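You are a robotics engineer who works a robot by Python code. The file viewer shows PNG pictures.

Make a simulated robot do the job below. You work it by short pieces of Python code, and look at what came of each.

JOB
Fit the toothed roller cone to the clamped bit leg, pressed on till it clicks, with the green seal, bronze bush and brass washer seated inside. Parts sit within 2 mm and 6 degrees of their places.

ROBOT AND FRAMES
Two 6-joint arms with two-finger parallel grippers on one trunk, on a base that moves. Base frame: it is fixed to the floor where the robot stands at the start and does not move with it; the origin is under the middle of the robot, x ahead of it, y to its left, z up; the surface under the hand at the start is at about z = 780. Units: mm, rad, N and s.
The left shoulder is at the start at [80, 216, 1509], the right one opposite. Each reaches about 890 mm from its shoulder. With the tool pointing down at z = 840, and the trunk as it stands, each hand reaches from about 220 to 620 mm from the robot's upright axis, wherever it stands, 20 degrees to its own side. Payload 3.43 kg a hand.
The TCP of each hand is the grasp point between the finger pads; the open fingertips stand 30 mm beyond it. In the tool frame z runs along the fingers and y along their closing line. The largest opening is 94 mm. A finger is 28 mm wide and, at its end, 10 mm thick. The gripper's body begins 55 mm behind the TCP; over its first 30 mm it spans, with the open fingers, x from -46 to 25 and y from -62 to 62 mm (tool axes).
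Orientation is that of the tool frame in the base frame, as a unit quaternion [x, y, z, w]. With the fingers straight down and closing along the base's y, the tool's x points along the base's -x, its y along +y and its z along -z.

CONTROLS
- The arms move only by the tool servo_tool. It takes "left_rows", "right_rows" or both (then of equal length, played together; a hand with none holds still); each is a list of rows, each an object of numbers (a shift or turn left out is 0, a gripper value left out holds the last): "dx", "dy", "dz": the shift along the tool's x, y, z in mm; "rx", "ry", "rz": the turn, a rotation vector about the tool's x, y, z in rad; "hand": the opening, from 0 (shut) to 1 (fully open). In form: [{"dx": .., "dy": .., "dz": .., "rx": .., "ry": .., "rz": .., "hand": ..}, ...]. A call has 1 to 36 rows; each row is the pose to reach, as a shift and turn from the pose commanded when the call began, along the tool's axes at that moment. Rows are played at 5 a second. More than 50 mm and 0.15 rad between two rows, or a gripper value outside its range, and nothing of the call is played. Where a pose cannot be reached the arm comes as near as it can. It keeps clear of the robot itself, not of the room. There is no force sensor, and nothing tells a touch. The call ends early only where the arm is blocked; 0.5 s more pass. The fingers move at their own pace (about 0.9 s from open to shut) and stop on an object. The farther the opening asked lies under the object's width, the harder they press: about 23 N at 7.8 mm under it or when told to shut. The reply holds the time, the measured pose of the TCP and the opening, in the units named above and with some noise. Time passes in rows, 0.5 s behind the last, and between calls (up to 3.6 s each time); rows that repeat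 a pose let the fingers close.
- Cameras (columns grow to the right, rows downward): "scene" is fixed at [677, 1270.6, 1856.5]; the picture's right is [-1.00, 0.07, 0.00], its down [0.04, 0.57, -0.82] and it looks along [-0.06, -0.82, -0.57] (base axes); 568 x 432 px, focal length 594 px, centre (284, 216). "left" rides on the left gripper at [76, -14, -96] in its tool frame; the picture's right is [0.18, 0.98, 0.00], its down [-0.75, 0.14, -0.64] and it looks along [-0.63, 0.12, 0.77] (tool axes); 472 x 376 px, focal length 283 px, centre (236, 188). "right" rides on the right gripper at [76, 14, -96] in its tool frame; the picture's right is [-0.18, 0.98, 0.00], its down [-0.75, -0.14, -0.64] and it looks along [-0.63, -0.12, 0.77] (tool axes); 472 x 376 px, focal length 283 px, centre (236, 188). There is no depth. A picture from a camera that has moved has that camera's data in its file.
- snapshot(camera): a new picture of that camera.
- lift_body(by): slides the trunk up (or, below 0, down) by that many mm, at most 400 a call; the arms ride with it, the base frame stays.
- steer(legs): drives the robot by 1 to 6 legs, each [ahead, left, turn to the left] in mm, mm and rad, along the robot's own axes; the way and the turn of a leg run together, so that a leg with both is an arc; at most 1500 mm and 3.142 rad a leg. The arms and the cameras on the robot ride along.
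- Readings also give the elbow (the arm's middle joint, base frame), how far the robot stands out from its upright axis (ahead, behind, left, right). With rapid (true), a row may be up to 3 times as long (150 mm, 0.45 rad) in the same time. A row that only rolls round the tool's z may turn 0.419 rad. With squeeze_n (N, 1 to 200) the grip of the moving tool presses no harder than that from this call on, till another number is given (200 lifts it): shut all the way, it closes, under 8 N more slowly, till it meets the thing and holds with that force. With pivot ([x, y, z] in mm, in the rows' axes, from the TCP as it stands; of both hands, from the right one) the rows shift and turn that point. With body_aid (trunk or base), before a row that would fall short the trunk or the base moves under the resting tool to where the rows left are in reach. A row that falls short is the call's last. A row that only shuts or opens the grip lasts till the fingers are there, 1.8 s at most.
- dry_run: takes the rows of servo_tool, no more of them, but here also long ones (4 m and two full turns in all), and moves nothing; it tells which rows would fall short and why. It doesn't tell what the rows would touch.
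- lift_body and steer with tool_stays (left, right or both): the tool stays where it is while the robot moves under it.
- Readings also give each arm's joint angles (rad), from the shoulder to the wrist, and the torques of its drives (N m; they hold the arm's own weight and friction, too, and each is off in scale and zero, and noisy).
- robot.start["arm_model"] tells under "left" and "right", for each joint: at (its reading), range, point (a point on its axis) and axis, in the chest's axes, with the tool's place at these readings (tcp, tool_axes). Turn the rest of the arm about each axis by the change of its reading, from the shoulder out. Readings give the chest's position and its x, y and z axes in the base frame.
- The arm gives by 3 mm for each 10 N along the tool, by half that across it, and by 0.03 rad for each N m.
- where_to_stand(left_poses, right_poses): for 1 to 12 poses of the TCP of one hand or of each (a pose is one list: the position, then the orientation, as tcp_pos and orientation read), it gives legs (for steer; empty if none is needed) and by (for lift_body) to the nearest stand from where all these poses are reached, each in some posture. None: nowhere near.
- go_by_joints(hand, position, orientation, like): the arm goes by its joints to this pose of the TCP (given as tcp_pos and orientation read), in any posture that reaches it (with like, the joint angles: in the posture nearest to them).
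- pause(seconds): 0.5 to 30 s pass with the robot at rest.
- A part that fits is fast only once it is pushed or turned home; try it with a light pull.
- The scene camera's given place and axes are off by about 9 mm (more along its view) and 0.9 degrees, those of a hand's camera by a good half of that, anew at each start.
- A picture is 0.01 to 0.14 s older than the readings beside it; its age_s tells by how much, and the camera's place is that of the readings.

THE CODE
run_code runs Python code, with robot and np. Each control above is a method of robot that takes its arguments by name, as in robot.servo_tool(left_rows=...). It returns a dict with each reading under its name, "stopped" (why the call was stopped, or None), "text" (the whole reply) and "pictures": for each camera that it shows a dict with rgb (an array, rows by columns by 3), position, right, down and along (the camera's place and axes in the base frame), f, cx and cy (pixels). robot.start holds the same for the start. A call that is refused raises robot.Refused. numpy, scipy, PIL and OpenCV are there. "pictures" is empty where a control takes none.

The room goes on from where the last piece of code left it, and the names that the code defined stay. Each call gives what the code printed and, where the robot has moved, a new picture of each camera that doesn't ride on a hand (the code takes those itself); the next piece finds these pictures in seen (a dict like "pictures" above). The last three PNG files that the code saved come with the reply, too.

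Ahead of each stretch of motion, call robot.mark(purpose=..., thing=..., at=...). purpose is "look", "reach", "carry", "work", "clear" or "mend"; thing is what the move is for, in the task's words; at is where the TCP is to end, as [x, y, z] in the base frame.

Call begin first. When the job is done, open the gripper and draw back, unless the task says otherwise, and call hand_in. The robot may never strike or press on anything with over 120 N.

Request:
begin()

```text
The code runs in /workdir/runs/start0.
clock: 0.0
left_tcp_pos: [539.5, 147.9, 1000.2]
left_orientation: [0.0, 1.0, -0.001, 0.0]
left_opening: 94.0
left_joint angles: [-0.147, 0.312, 0.0, 1.47, 0.0, -1.78, 0.147]
left_joint torques: [0.24, 14.38, -0.52, 7.17, 0.06, 0.06, -0.07]
left_elbow: [223.8, 193.1, 1174.8]
right_tcp_pos: [543.1, -260.2, 1067.9]
right_orientation: [0.0, 1.0, -0.001, -0.001]
right_opening: 93.7
right_joint angles: [0.098, 0.349, 0.0, 1.628, 0.0, -1.979, -0.098]
right_joint torques: [-0.41, 14.2, -0.04, 6.27, 0.06, -0.01, 0.02]
right_elbow: [234.0, -230.2, 1179.5]
trunk travel left (down, up): [-840.0, 0.0]
robot x, y, heading: [0.5, -0.9, -0.001]
stands out: [589.0, 332.0, 304.0, 323.0]
chest position: [-0.5, 0.3, 1508.5]
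chest axes: [[1.0, 0.0, -0.0002], [0.0, 1.0, 0.0], [0.0002, 0.0, 1.0]]
at 0 s; pictures: scene
```

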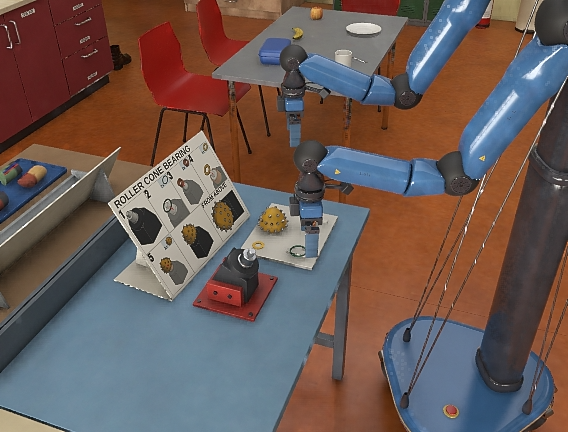

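```python
from PIL import Image
import cv2, json
def save(p,name,s=2):
    im=Image.fromarray(p['rgb'])
    im=im.resize((im.width*s,im.height*s),Image.LANCZOS); im.save(name)
print(robot.start.keys())
print(robot.start['arm_model'])
P={}
for c in ['scene','left','right']:
    r=robot.snapshot(camera=c)
    p=r['pictures'][c]; P[c]=p
    print(c,{k:v for k,v in p.items() if k!='rgb'})
    save(p,c+'.png',3 if c!='scene' else 3)
print(r['text'])
```

```text
dict_keys(['stopped', 'text', 'clock', 'left_tcp_pos', 'left_orientation', 'left_opening', 'left_joint angles', 'left_joint torques', 'left_elbow', 'right_tcp_pos', 'right_orientation', 'right_opening', 'right_joint angles', 'right_joint torques', 'right_elbow', 'trunk travel left (down, up)', 'robot x, y, heading', 'stands out', 'chest position', 'chest axes', 'pictures', 'arm_model'])
{'left': {'at': [-0.14713, 0.31172, 0.0, 1.46922, 0.0, -1.78076, 0.14713], 'range': [[-1.8675, 1.8675], [-1.15192, 2.16421], [0.0, 0.0], [0.03491, 2.56563], [-2.86234, 2.86234], [-2.00713, 2.00713], [-3.00197, 3.00197]], 'point': [[79.6, 215.7, 102.1], [79.6, 215.7, 0.2], [112.6, 210.8, -103.3], [224.5, 194.2, -333.4], [330.4, 178.5, -348.4], [539.3, 147.5, -303.3], [539.4, 147.5, -373.3]], 'axis': [[-0.0002, 0.0, 1.0], [-0.1466, -0.9892, 0.0], [0.0, 0.0, 0.0], [-0.1466, -0.9892, 0.0], [-0.9674, 0.1434, -0.2087], [-0.1466, -0.9892, -0.0001], [-0.0003, 0.0, 1.0]], 'slides': [False, False, False, False, False, False, False], 'tcp': [539.4, 147.5, -508.3], 'tool_axes': [[-1.0, 0.0, -0.0003], [0.0, 1.0, 0.0], [0.0003, 0.0, -1.0]]}, 'right': {'at': [0.09739, 0.34941, 0.0, 1.62909, 0.0, -1.97851, -0.09739], 'range': [[-1.8675, 1.8675], [-1.15192, 2.16421], [0.0, 0.0], [0.03491, 2.56563], [-2.86234, 2.86234], [-2.00713, 2.00713], [-3.00197, 3.00197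]], 'point': [[79.6, -215.6, 102.1], [79.6, -215.6, 0.2], [116.7, -219.2, -101.9], [237.8, -231.0, -327.6], [345.3, -241.5, -321.3], [542.5, -260.8, -235.6], [542.6, -260.8, -305.6]], 'axis': [[0.0002, 0.0, -1.0], [-0.0973, -0.9953, 0.0], [0.0, 0.0, 0.0], [-0.0973, -0.9953, 0.0], [0.9136, -0.0893, 0.3967], [-0.0973, -0.9953, 0.0], [0.0002, -0.0001, -1.0]], 'slides': [False, False, False, False, False, False, False], 'tcp': [542.6, -260.8, -440.6], 'tool_axes': [[-1.0, 0.0, -0.0002], [0.0, 1.0, -0.0001], [0.0002, -0.0001, -1.0]]}}
scene {'position': array([ 677. , 1270.6, 1856.5]), 'right': array([-0.9974,  0.0715,  0.    ]), 'down': array([ 0.0409,  0.5698, -0.8207]), 'along': array([-0.0587, -0.8186, -0.5713]), 'f': 593.5, 'cx': 284.0, 'cy': 216.0, 'age_s': 0.052}
left {'position': array([ 463.8,  132.3, 1096.2]), 'right': array([-0.1837,  0.983 ,  0.001 ]), 'down': array([0.7538, 0.1402, 0.642 ]), 'along': array([ 0.6309,  0.1186, -0.7668]), 'f': 283.1, 'cx': 236.0, 'cy': 188.0, 'age_s': 0.043}
right {'position': array([ 467.3, -247.6, 1163.3]), 'right': array([0.1846, 0.9828, 0.    ]), 'down': array([ 0.7533, -0.1416,  0.6423]), 'along': array([ 0.6312, -0.1185, -0.7665]), 'f': 283.1, 'cx': 236.0, 'cy': 188.0, 'age_s': 0.029}
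taken
at 0 s; pictures: scene.png, left.png, right.png
```

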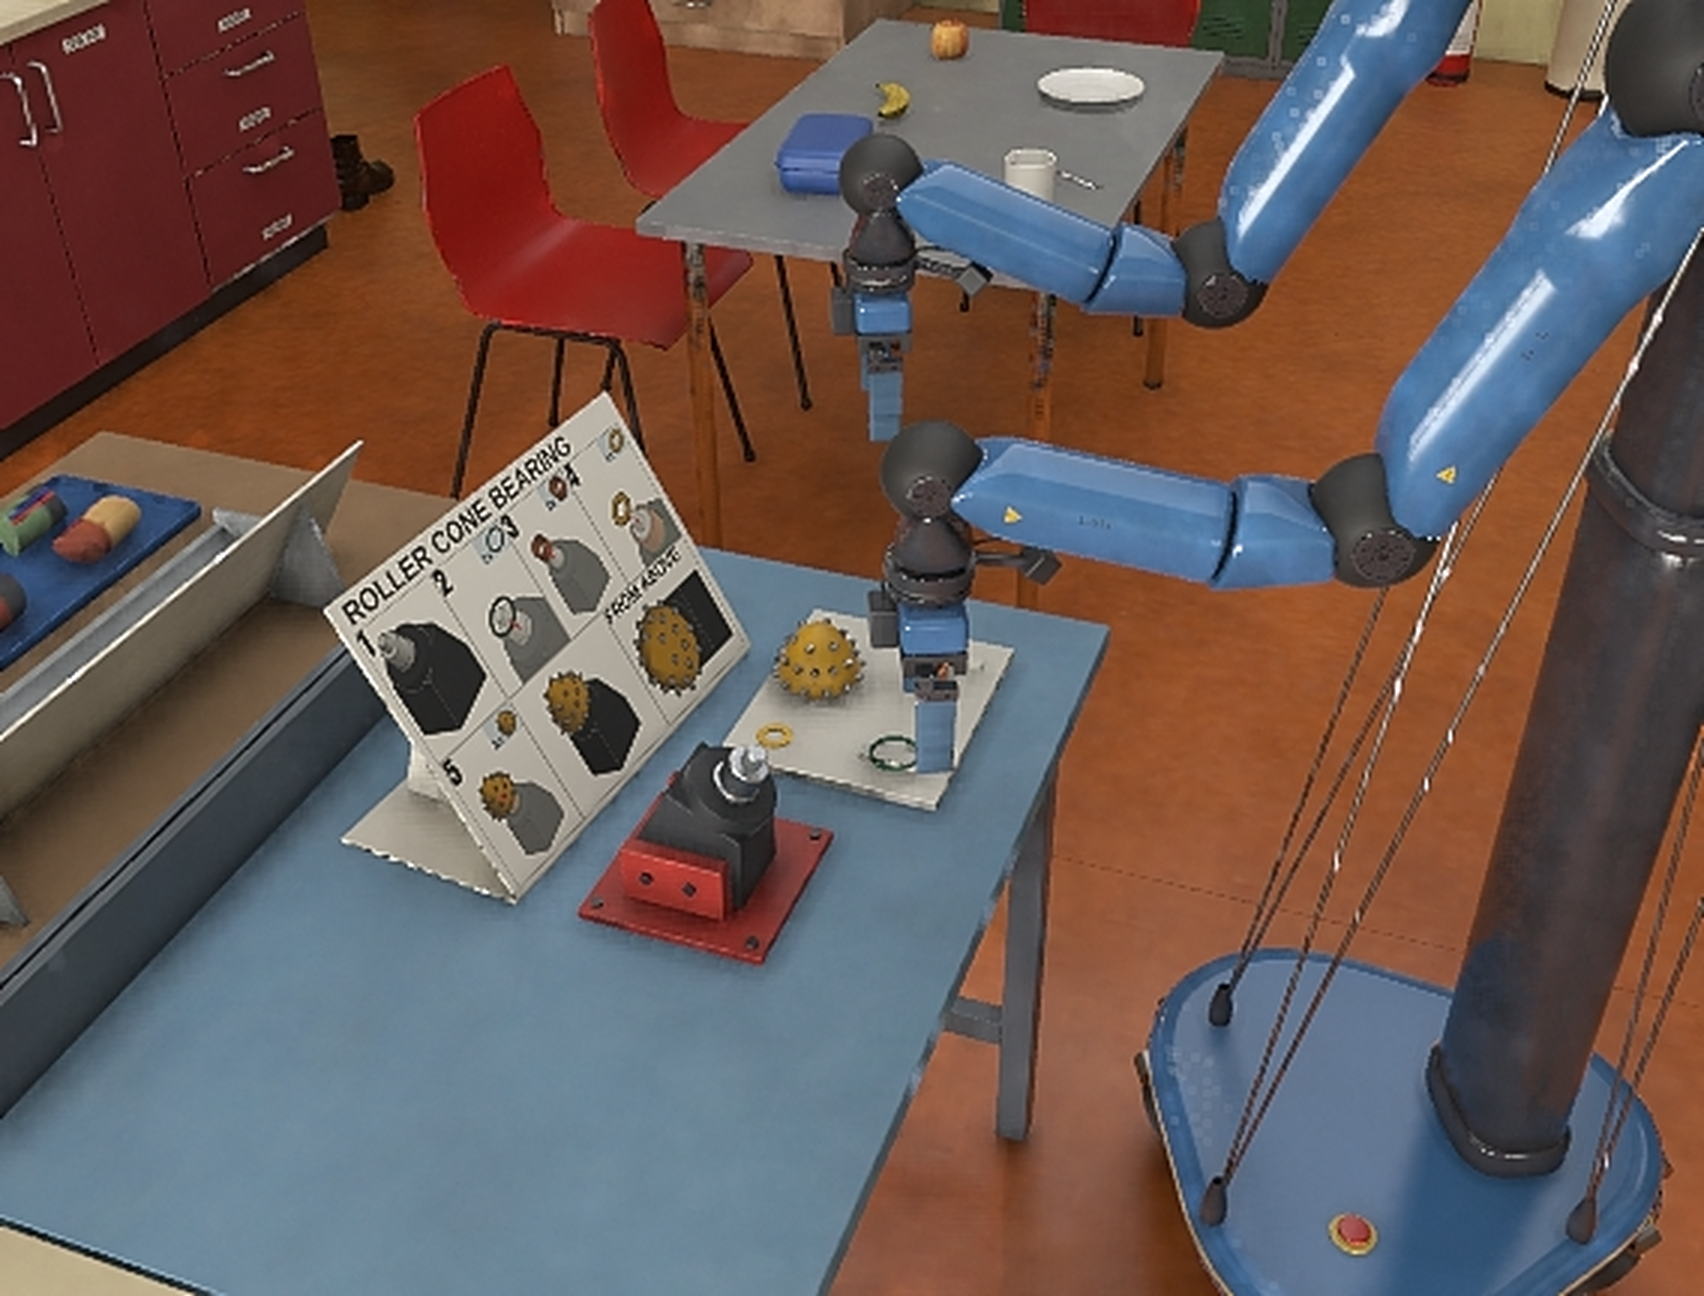

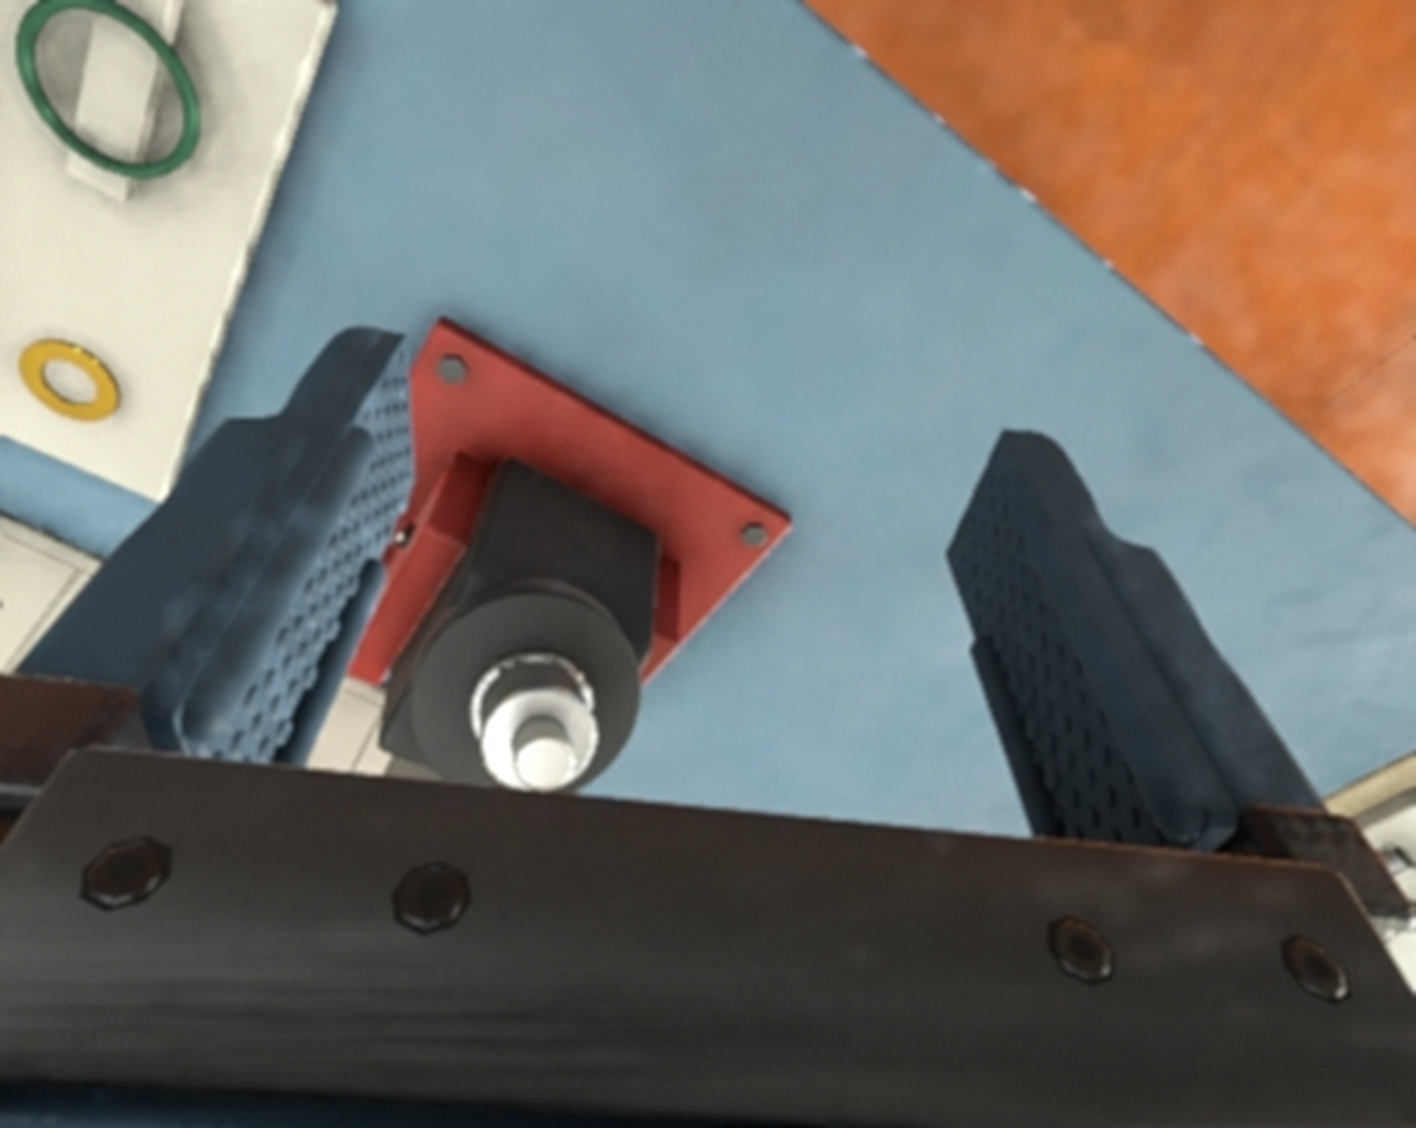

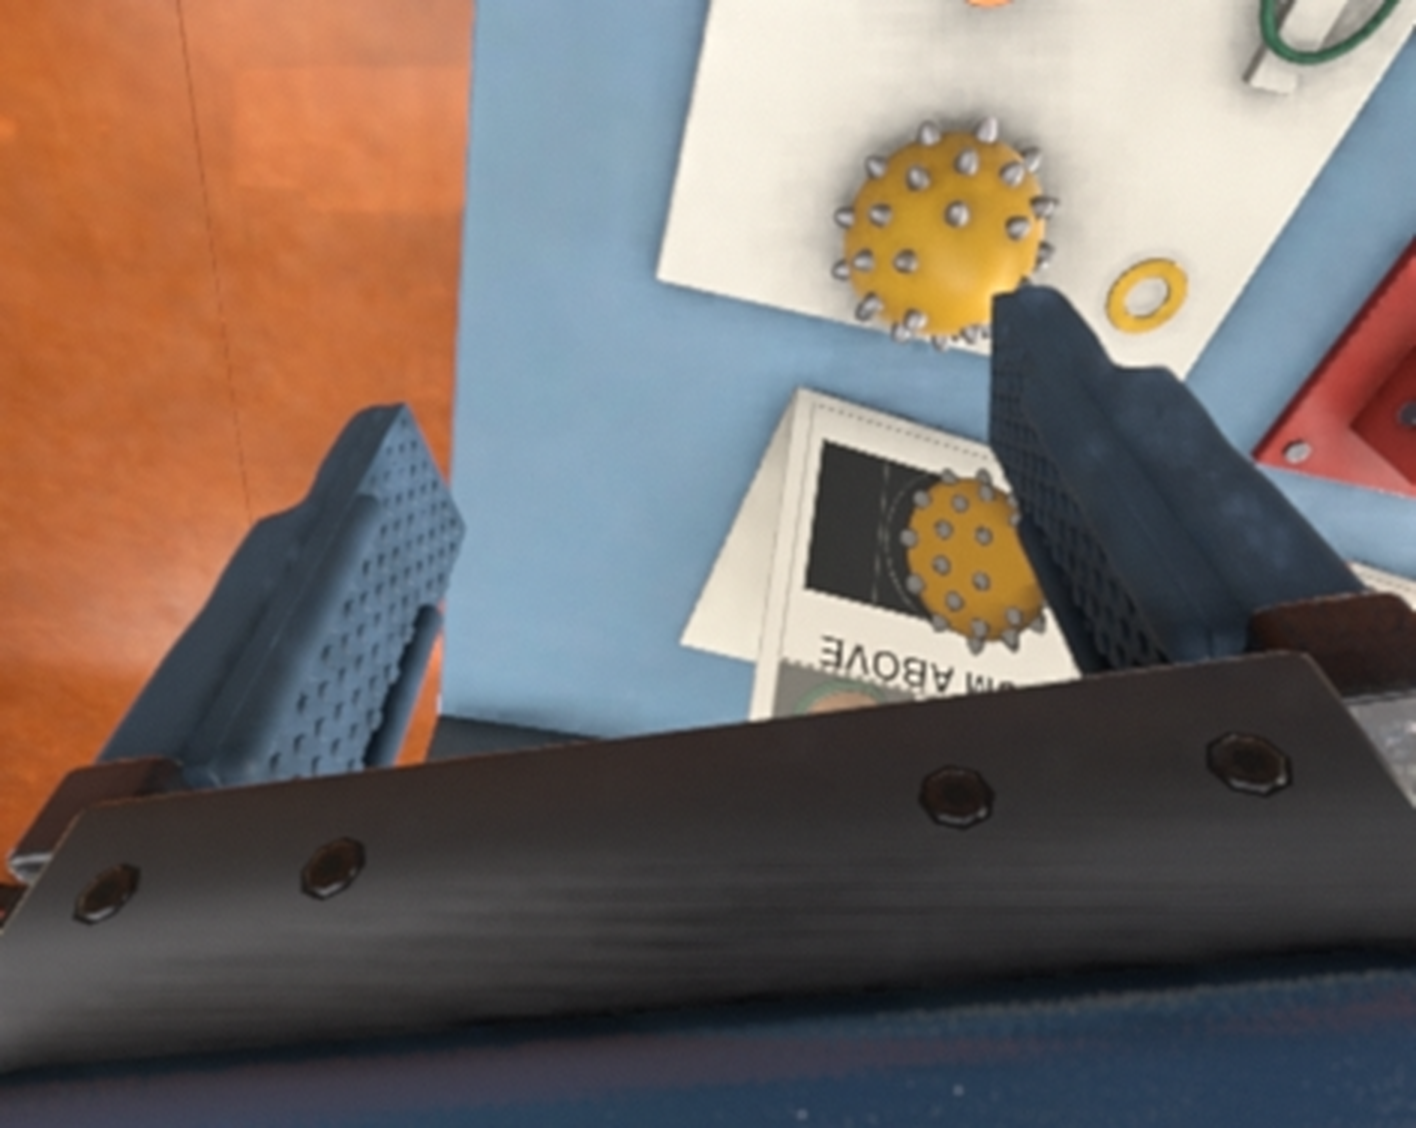

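```python
def avg(cam,n=8):
    ps=[robot.snapshot(camera=cam)['pictures'][cam] for _ in range(n)]
    p=dict(ps[-1]); p['rgb']=np.clip(np.mean([q['rgb'].astype(float) for q in ps],0)+.5,0,255).astype(np.uint8)
    for k in ['position','right','down','along']:
        p[k]=np.mean([q[k] for q in ps],0)
    return p
def crop(p,box,name,s=6,grid=False):
    x0,y0,x1,y1=box
    im=Image.fromarray(p['rgb']).crop(box).resize(((x1-x0)*s,(y1-y0)*s),Image.BICUBIC)
    if grid:
        from PIL import ImageDraw
        d=ImageDraw.Draw(im)
        for x in range((x0//10+1)*10,x1,10):
            d.line([((x-x0+.5)*s,0),((x-x0+.5)*s,8)],fill=(255,255,0)); d.text(((x-x0+.5)*s-8,10),str(x),fill=(255,255,0))
        for y in range((y0//10+1)*10,y1,10):
            d.line([(0,(y-y0+.5)*s),(8,(y-y0+.5)*s)],fill=(255,255,0)); d.text((10,(y-y0+.5)*s-5),str(y),fill=(255,255,0))
    im.save(name); return im
S0=avg('scene'); L0=avg('left'); R0=avg('right')
crop(S0,(100,120,260,310),'a.png',7,True)
crop(S0,(185,190,350,330),'b.png',8,True)
r=robot.snapshot(camera='scene'); print(r['text'])
```

```text
taken
at 0 s; pictures: a.png, b.png
```

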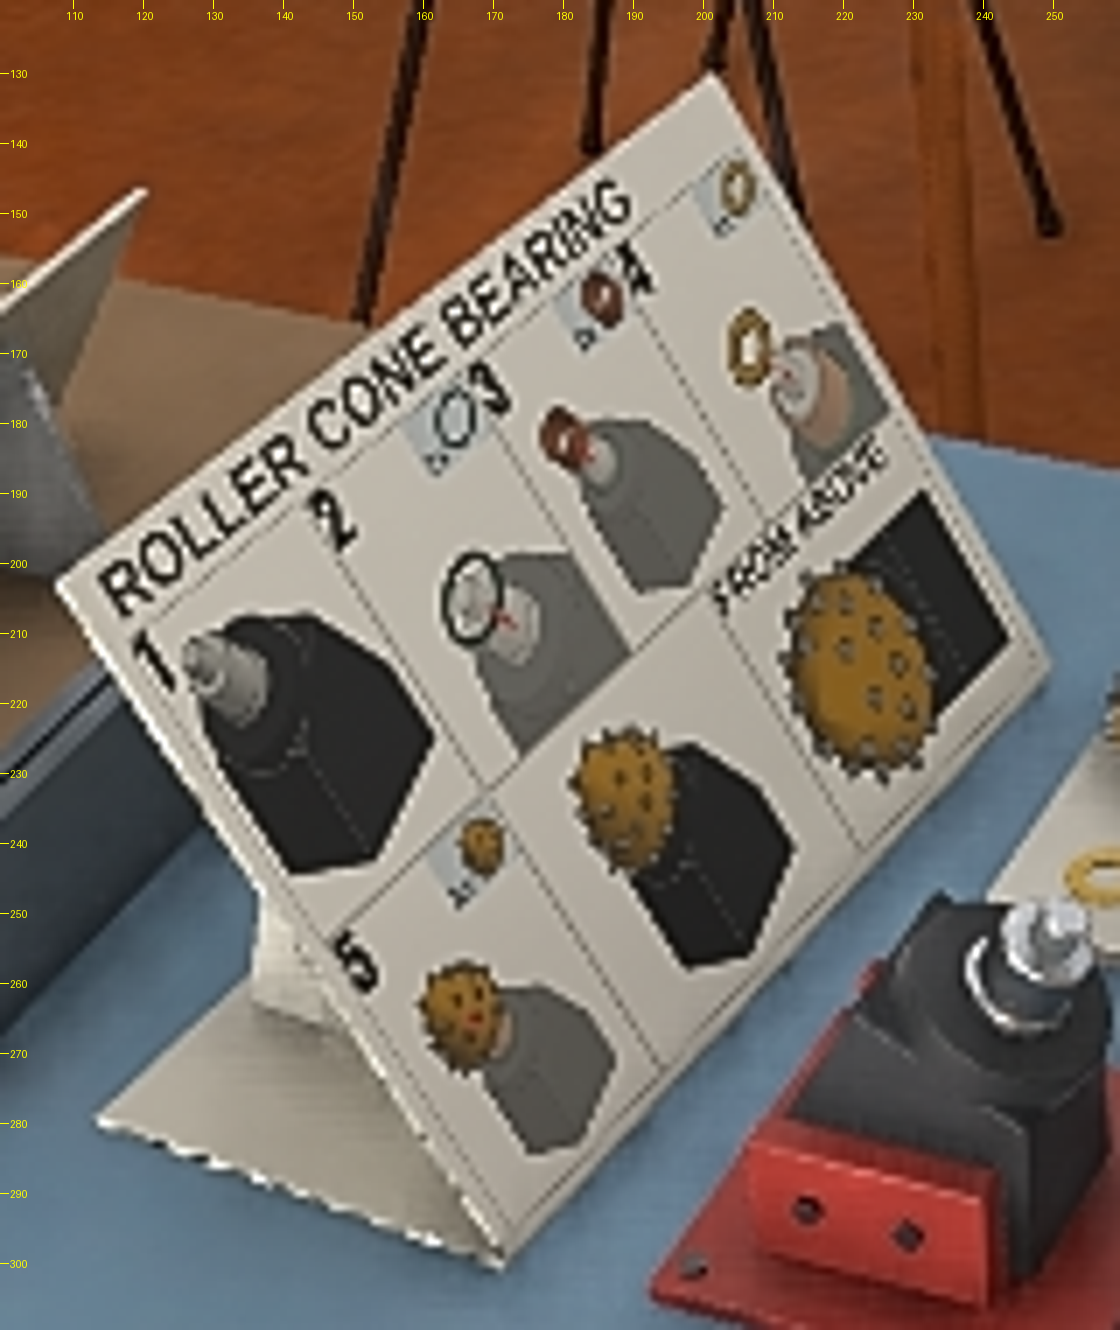

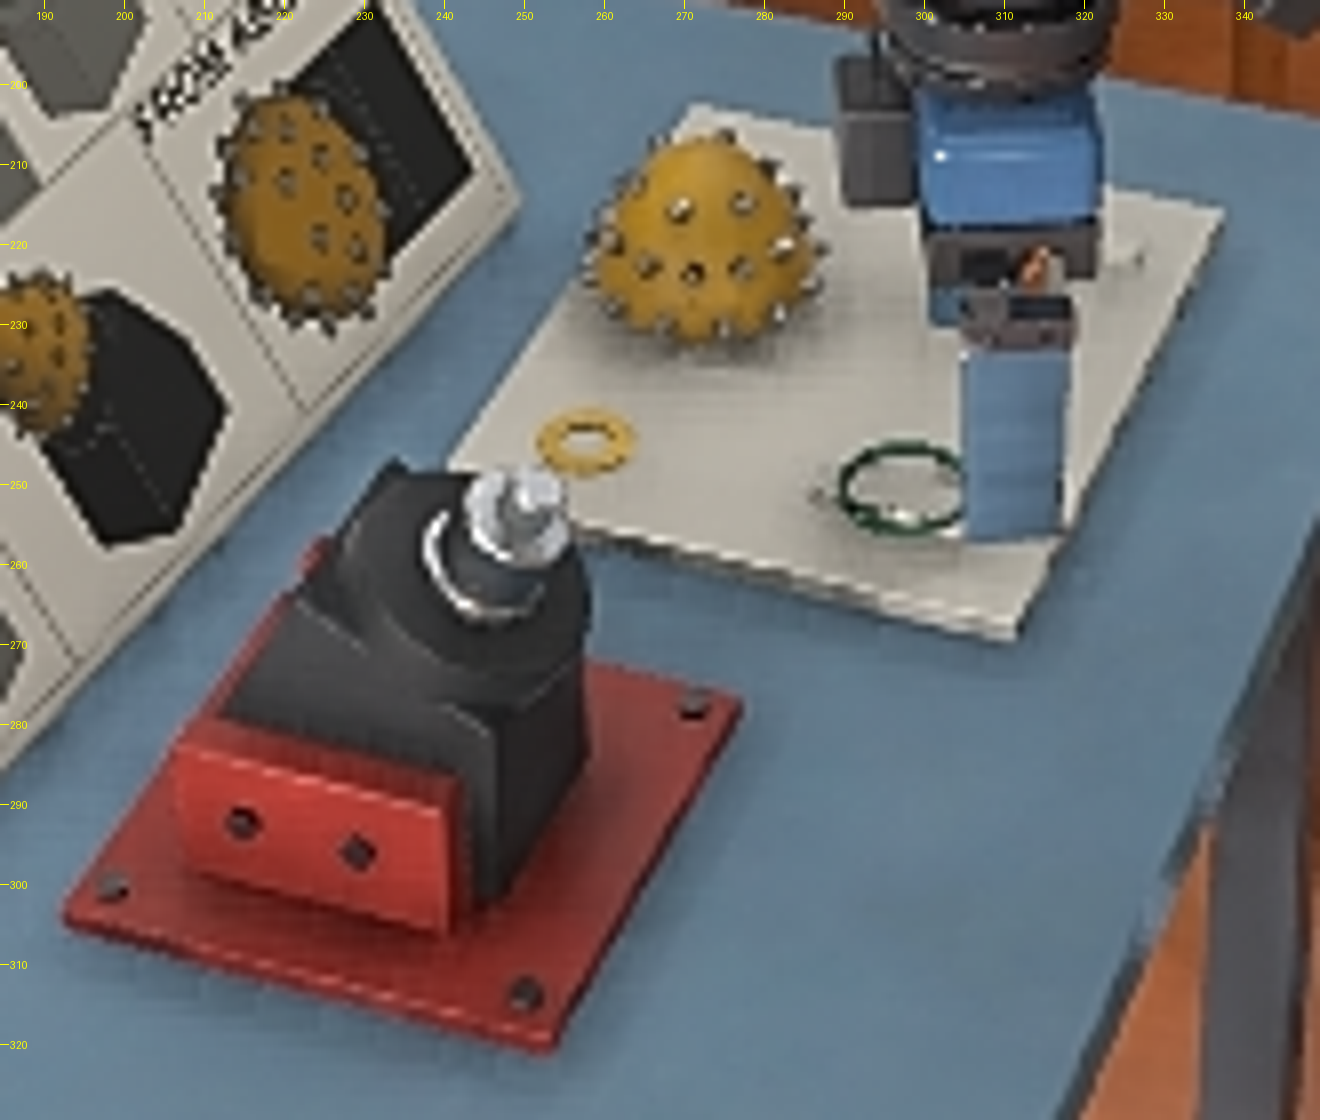

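```python
src=np.float32([[107.3,202.5],[201,129.7],[249.3,214.3],[171,300]])
dst=np.float32([[0,0],[1500,0],[1500,1000],[0,1000]])
H=cv2.getPerspectiveTransform(src,dst)
Image.fromarray(cv2.warpPerspective(S0['rgb'],H,(1500,1000),flags=cv2.INTER_CUBIC)).save('a.png')
crop(L0,(100,90,280,280),'b.png',6,True)
crop(R0,(200,0,472,180),'c.png',5,True)
```

```text
at 0 s; pictures: a.png, b.png, c.png
```

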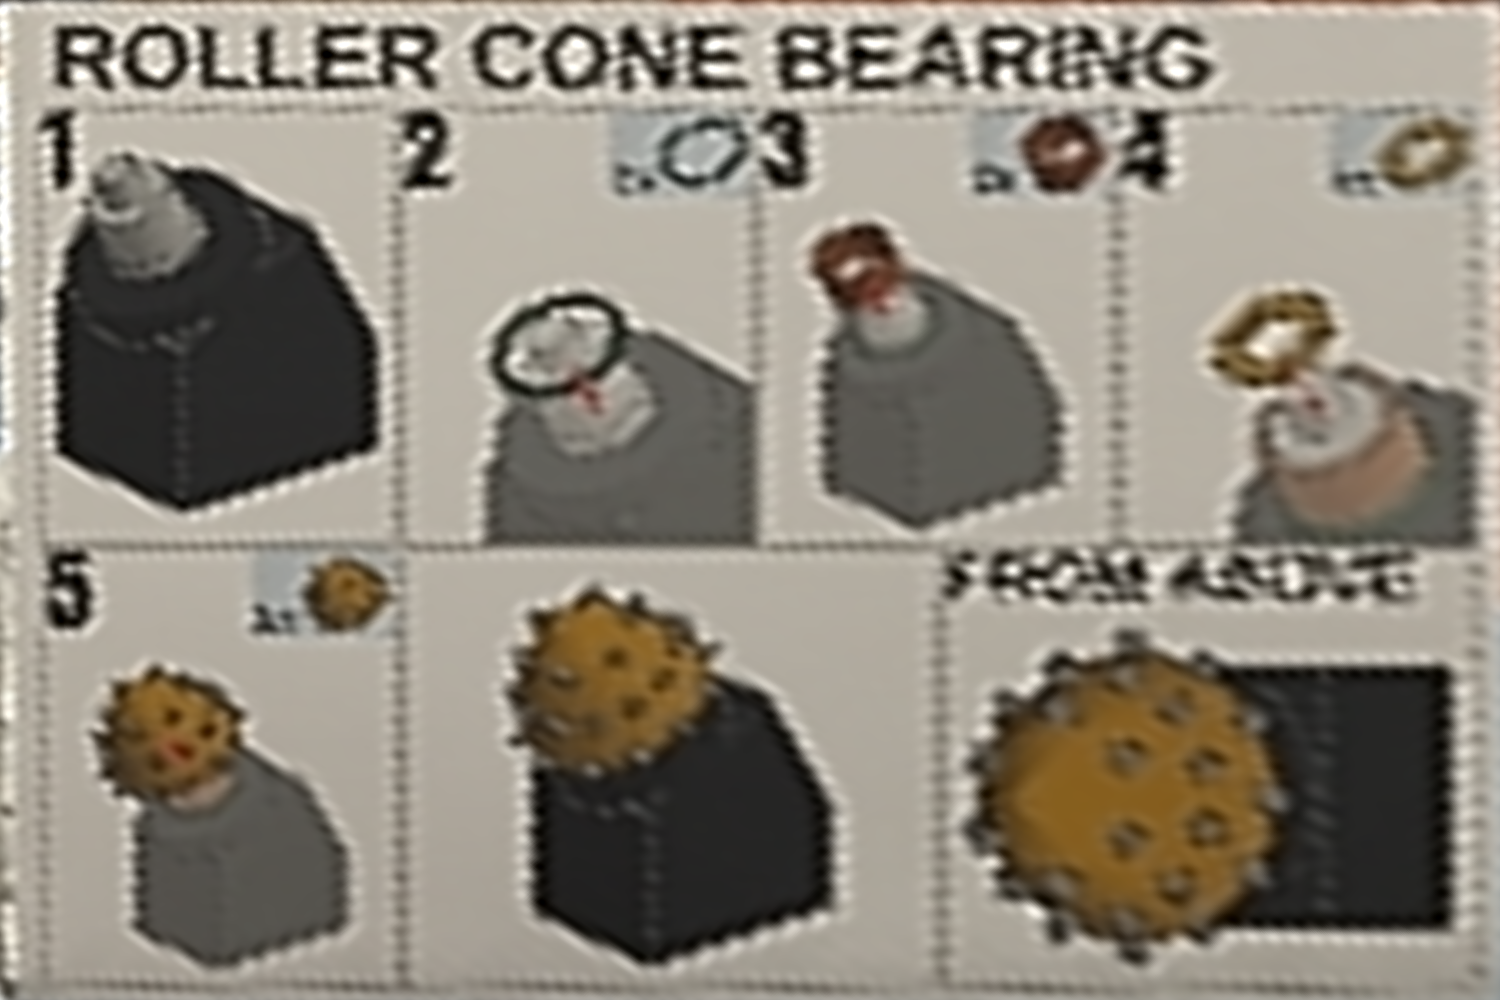

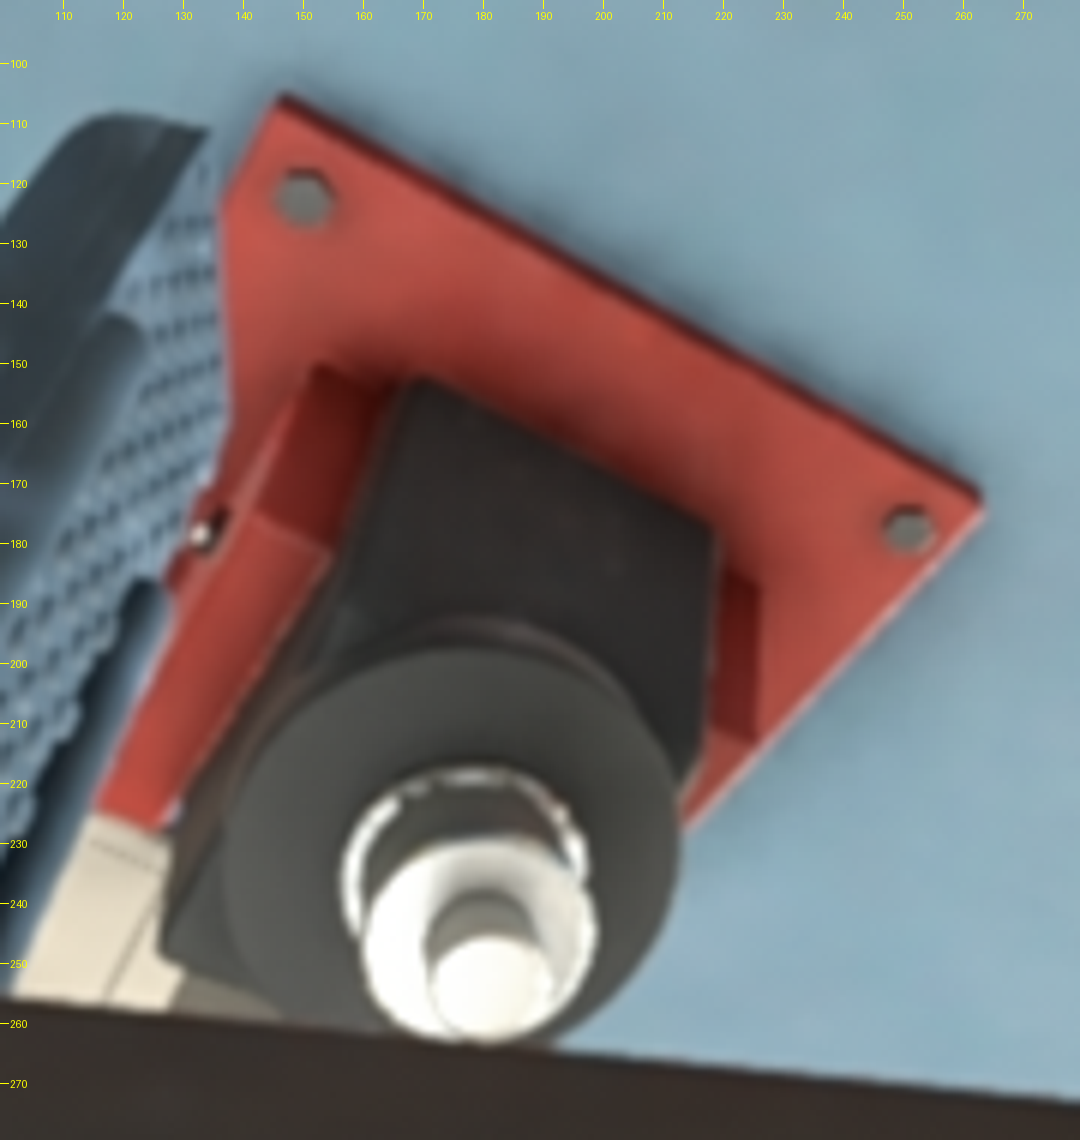

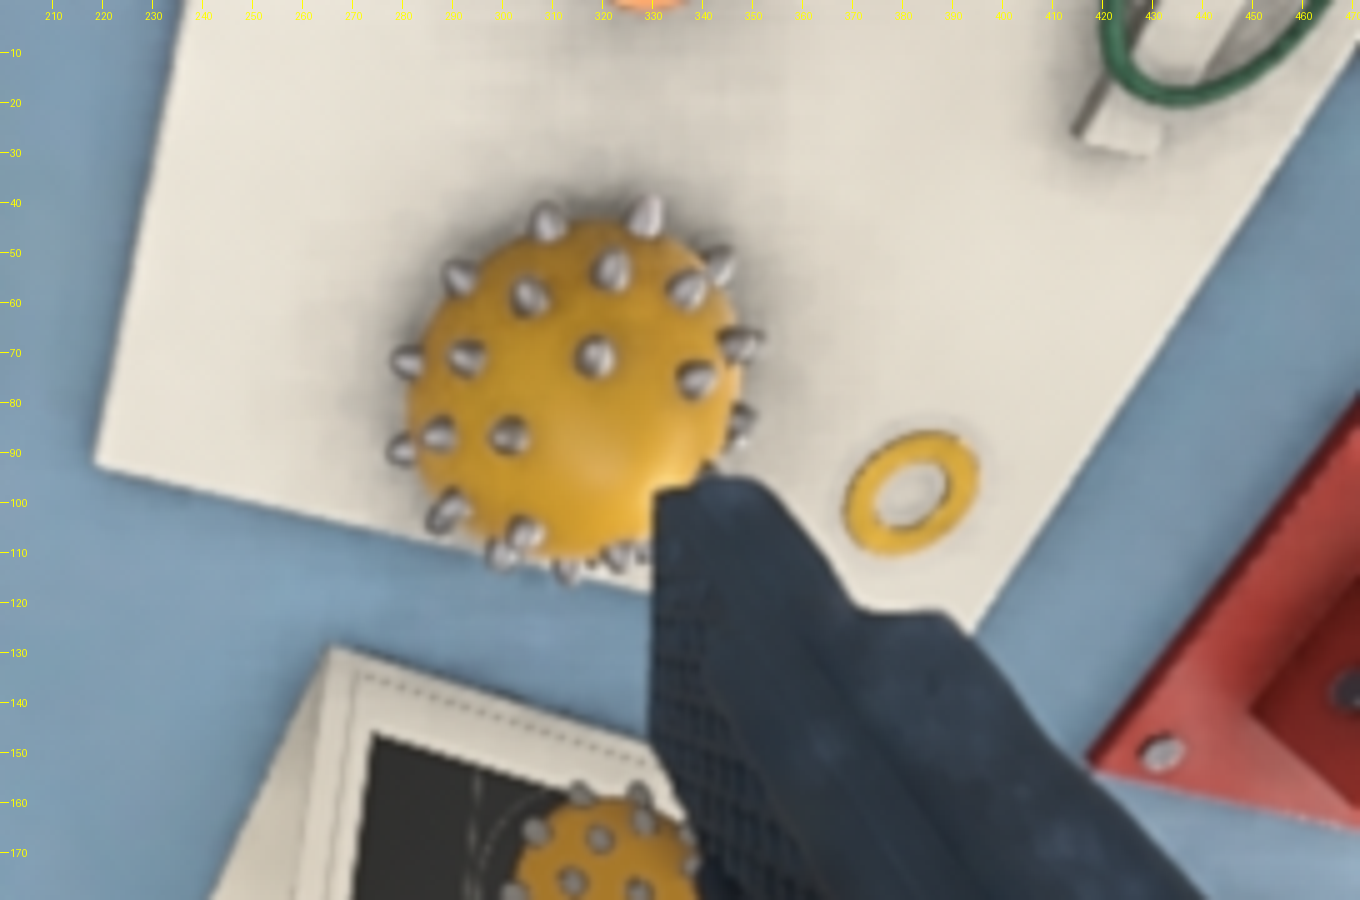

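```python
from scipy.spatial.transform import Rotation as Rot
from scipy.optimize import least_squares
np.set_printoptions(precision=3,suppress=True,linewidth=150)
def ray(p,u,v):
    d=p['along']+p['right']*(u-p['cx'])/p['f']+p['down']*(v-p['cy'])/p['f']
    return np.array(p['position']),d/np.linalg.norm(d)
def proj(p,X):
    X=np.asarray(X,float)-p['position']
    z=X@p['along']
    return np.stack([p['cx']+p['f']*(X@p['right'])/z,p['cy']+p['f']*(X@p['down'])/z],-1)
def tri(obs):
    A=np.zeros((3,3));b=np.zeros(3)
    for p,(u,v) in obs:
        o,d=ray(p,u,v);M=np.eye(3)-np.outer(d,d);A+=M;b+=M@o
    X=np.linalg.solve(A,b)
    return X,[np.round(proj(p,X)-np.array(uv),1) for p,uv in obs]
def onz(p,uv,z):
    o,d=ray(p,*uv);return o+d*(z-o[2])/d[2]
s=lambda x,y:(185+x/8,190+y/8)
l=lambda x,y:(100+x/6,90+y/6)
l3=lambda x,y:(x/3,y/3)
rr=lambda x,y:(200+x/5,y/5)
for n,o in dict(bolt1=[(S0,s(695,702)),(L0,l(305,200))],bolt2=[(S0,s(525,994)),(L0,l(910,530))],
  washer=[(S0,s(587,441)),(L0,l3(69,380)),(R0,rr(911,493))],washerLR=[(L0,l3(69,380)),(R0,rr(911,493))],seal=[(S0,s(905,487)),(L0,l3(108,87))],
  pin=[(S0,s(540,489)),(L0,l(492,988))],jtop=[(S0,s(517,518)),(L0,l(480,940))],jbase=[(S0,s(487,560)),(L0,l(465,880))],
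  trayc=[(S0,s(690,103)),(R0,rr(93,463))],trayc2=[(S0,s(445,465)),(L0,l3(163,500))]).items():
    print(n,*tri(o))
for n,uv in dict(a=s(690,103),b=s(1225,210),c=s(1015,628),d=s(445,465),bush=s(1038,268),b3=s(113,887),cone=s(705,270)).items(): print(n,onz(S0,uv,786))
print(onz(R0,(329,-5),800))
crop(L0,(0,0,130,180),'a.png',6,True)
```

```text
bolt1 [622.181  67.618 816.925] [array([0.4, 0.3]), array([-0.7,  0.9])]
bolt2 [682.089 193.068 808.942] [array([0.4, 0.4]), array([-0.7,  0.9])]
washer [653.907 -83.462 805.707] [array([0. , 2.1]), array([-7.8, -4.2]), array([2.6, 4. ])]
washerLR [657.864 -81.758 796.603] [array([-0.4, -4.6]), array([0.8, 3.8])]
seal [543.765 -21.338 833.476] [array([0.4, 0.4]), array([-1.1,  1.6])]
pin [670.341 121.571 949.259] [array([0.8, 1.3]), array([-3. ,  3.4])]
jtop [677.682 118.2   935.565] [array([0.8, 1.3]), array([-2.9,  3.3])]
jbase [687.647 113.58  915.999] [array([0.8, 1.2]), array([-2.5,  2.8])]
trayc [ 601.552 -295.588  813.891] [array([1.2, 0.6]), array([-0.3,  3.3])]
trayc2 [701.448 -48.738 824.334] [array([1.1, 2.1]), array([-4.8,  3.9])]
a [ 603.116 -340.977  786.   ]
b [ 396.771 -249.702  786.   ]
c [507.543  -0.967 786.   ]
d [ 705.526 -108.086  786.   ]
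bush [ 474.816 -215.871  786.   ]
b3 [816.566 108.896 786.   ]
cone [ 603.63 -223.77  786.  ]
[ 521.081 -156.837  800.   ]
at 0 s; pictures: a.png
```

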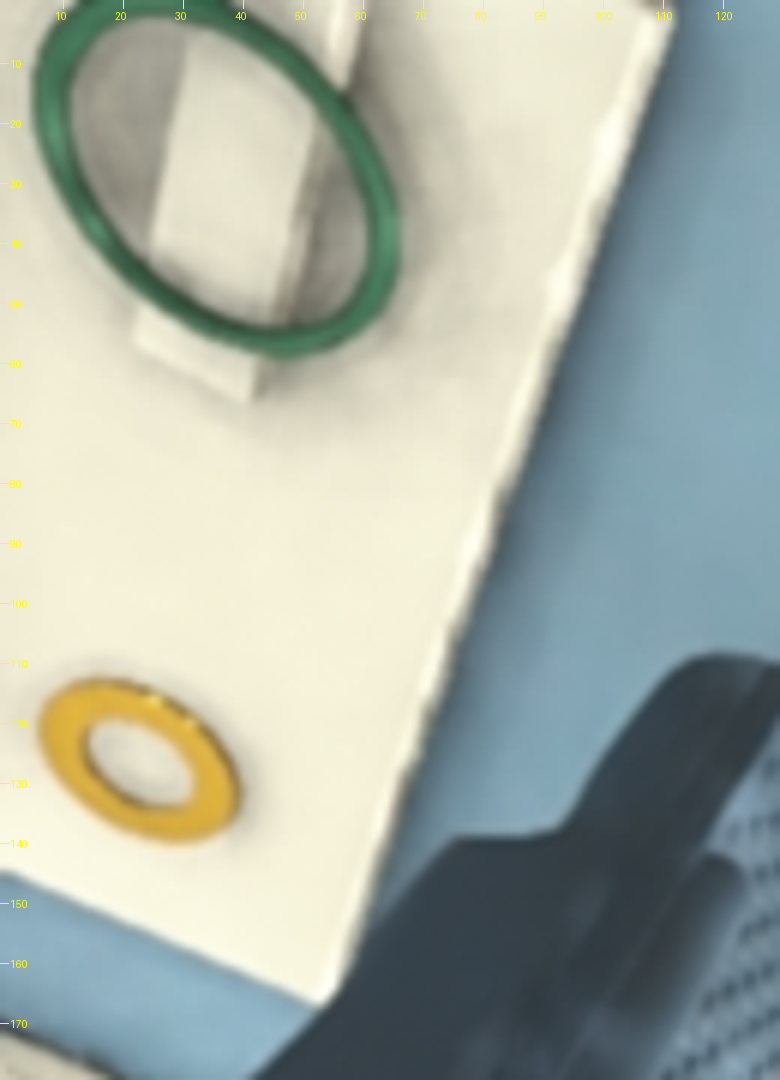

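```python
def hd(p,a,b,z):
    A,B=onz(p,a,z),onz(p,b,z);d=B-A;return A,B,np.degrees(np.arctan2(d[1],d[0])),np.linalg.norm(d)
print('table L',hd(L0,(267,0),(472,176),780))
print('plate L',hd(L0,l(280,105),l(985,512),790))
print('bolts L',hd(L0,l(305,200),l(910,530),793))
print('tray L',hd(L0,(112,0),(55,166),790))
print('tray R',hd(R0,rr(183,0),rr(93,463),790),hd(R0,rr(93,463),rr(650,595),790))
print('table R',hd(R0,(158,0),(147,235),780))
print('table S',hd(S0,(369.5,208.5),(273,432),780))
print('table S2',hd(S0,(369.5,208.5),(236,183),780))
print('leg S',onz(S0,(338,379),0))
print('base S',[onz(S0,uv,230) for uv in [(385,335),(382,365),(410,425),(420,318)]])
for n,p,uv,z in [('seal',L0,l3(108,87),805),('washer',L0,l3(69,380),793),('washerR',R0,rr(911,493),793),('cone',R0,rr(575,385),805)]: print(n,onz(p,uv,z))
def fk(side,q):
    m=robot.start['arm_model'][side]
    T=np.eye(4)
    for i in range(7):
        a=np.array(m['axis'][i])
        if not a.any(): continue
        Rm=Rot.from_rotvec(a/np.linalg.norm(a)*(q[i]-m['at'][i])).as_matrix();pt=np.array(m['point'][i])
        Ti=np.eye(4);Ti[:3,:3]=Rm;Ti[:3,3]=pt-Rm@pt;T=T@Ti
    return T[:3,:3]@np.array(m['tcp'])+T[:3,3]
pt=np.array(robot.start['arm_model']['left']['point']);print(np.linalg.norm(pt[3]-pt[1]),np.linalg.norm(pt[5]-pt[3]))
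def Rtool(yaw,tilt):
    u=np.array([np.cos(yaw),np.sin(yaw),0]);w=np.array([-np.sin(yaw),np.cos(yaw),0]);k=np.array([0,0,1.])
    z=np.sin(tilt)*u-np.cos(tilt)*k
    return Rot.from_matrix(np.stack([np.cross(w,z),w,z],1))
Y=-0.44
poses=[[*p,*Rtool(Y,t).as_quat()] for p,t in [((548,-35,830),0),((658,-84,820),0),((500,-180,825),0),((610,-205,830),0),((690,112,910),.52),((630,140,1020),.52)]]
print(robot.where_to_stand(left_poses=[list(map(float,p)) for p in poses]))
```

```text
table L (array([493.008, 167.587, 780.   ]), array([641.522, 503.886, 780.   ]), np.float64(66.17321528204164), np.float64(367.63216692519524))
plate L (array([616.799,  57.672, 790.   ]), array([686.647, 213.19 , 790.   ]), np.float64(65.81379361846867), np.float64(170.4825303994868))
bolts L (array([634.348,  62.901, 793.   ]), array([692.544, 196.968, 793.   ]), np.float64(66.53542995030418), np.float64(146.15338574662115))
tray L (array([517.874,  28.384, 790.   ]), array([722.212, -62.801, 790.   ]), np.float64(-24.04870383465702), np.float64(223.76032537230677))
tray R (array([ 508.397, -254.604,  790.   ]), array([ 606.3  , -297.422,  790.   ]), np.float64(-23.62241452818056), np.float64(106.85720084780372)) (array([ 606.3  , -297.422,  790.   ]), array([ 673.107, -149.593,  790.   ]), np.float64(65.68100075721964), np.float64(162.2241531970921))
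table R (array([ 493.031, -342.458,  780.   ]), array([ 872.884, -509.562,  780.   ]), np.float64(-23.74557243773937), np.float64(414.9837207062443))
table S (array([ 287.601, -294.457,  780.   ]), array([645.659, 512.646, 780.   ]), np.float64(66.07635373156604), np.float64(882.9615444433047))
table S2 (array([ 287.601, -294.457,  780.   ]), array([ 717.326, -482.513,  780.   ]), np.float64(-23.635058517192427), np.float64(469.07185884203597))
leg S [ 354.923 -257.114    0.   ]
base S [array([ 190.205, -259.373,  230.   ]), array([ 231.059, -118.213,  230.   ]), array([192.921, 131.009, 230.   ]), array([  37.165, -337.501,  230.   ])]
seal [550.874 -36.676 805.   ]
washer [666.393 -85.531 793.   ]
washerR [653.971 -81.897 793.   ]
cone [ 603.59  -173.264  805.   ]
364.3449189984677 319.66535627121056
{'stopped': None, 'text': 'legs: [[0.0, -75.0, 0.0], [0.0, 0.0, -1.047]]\nby: -100.0', 'legs': [[0.0, -75.0, 0.0], [0.0, 0.0, -1.047]], 'by': -100.0, 'pictures': {}}
at 0 s; pictures: scene
```

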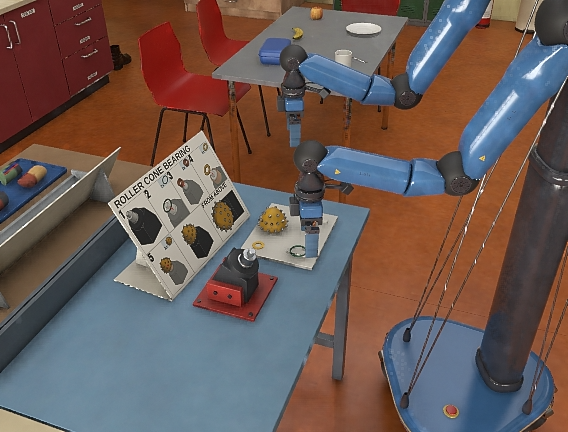

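```python
Y=-0.417
U=np.array([np.cos(Y),np.sin(Y),0]);W=np.array([-np.sin(Y),np.cos(Y),0]);K=np.array([0,0,1.])
B=np.stack([U,W,K],1)
toT=lambda X:np.asarray(X)@B
toB=lambda t:np.asarray(t)@B.T
def fl(a): return [float(x) for x in a]
robot.mark(purpose='reach',thing='green seal',at=fl(toB([518,189,833])))
r=robot.steer(legs=[[0,0,Y]])
print(r['text'])
V={'L0':L0}
V['L1']=avg('left',12); S1=avg('scene')
save(V['L1'],'a.png',3); crop(S1,(185,170,370,330),'b.png',7,True)
print(toT(V['L1']['position']))
q=robot.snapshot(camera='left');print(q.keys())
print(np.array([robot.snapshot(camera='left')['pictures']['left']['position'] for _ in range(5)]))
```

```text
clock: 1.5
left_tcp_pos: [552.7, -86.9, 1000.1]
left_orientation: [0.208, 0.978, 0.002, 0.0]
left_opening: 94.0
left_joint angles: [-0.148, 0.312, 0.0, 1.468, -0.002, -1.782, 0.148]
left_joint torques: [0.72, 13.68, -0.62, 7.64, -0.04, 0.09, -0.11]
left_elbow: [282.1, 83.6, 1174.2]
right_tcp_pos: [388.9, -460.7, 1067.6]
right_orientation: [0.208, 0.978, 0.002, -0.001]
right_opening: 93.7
right_joint angles: [0.098, 0.349, 0.0, 1.63, 0.002, -1.977, -0.098]
right_joint torques: [-1.06, 14.47, 0.0, 6.39, 0.06, 0.08, 0.05]
right_elbow: [123.0, -306.3, 1182.3]
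trunk travel left (down, up): [-840.0, 0.0]
robot x, y, heading: [-0.8, -0.2, -0.418]
stands out: [589.0, 380.0, 364.0, 363.0]
chest position: [-0.5, -1.6, 1508.7]
chest axes: [[0.9137, -0.4064, -0.0001], [0.4064, 0.9137, 0.0015], [-0.0005, -0.0014, 1.0]]
[ 462.661  130.576 1096.6  ]
dict_keys(['stopped', 'text', 'taken', 'pictures'])
[[ 475.9  -68.  1096.6]
 [ 475.9  -68.  1096.6]
 [ 475.9  -68.  1096.6]
 [ 475.9  -68.  1096.6]
 [ 475.9  -68.  1096.6]]
at 1 s; pictures: scene, a.png, b.png
```

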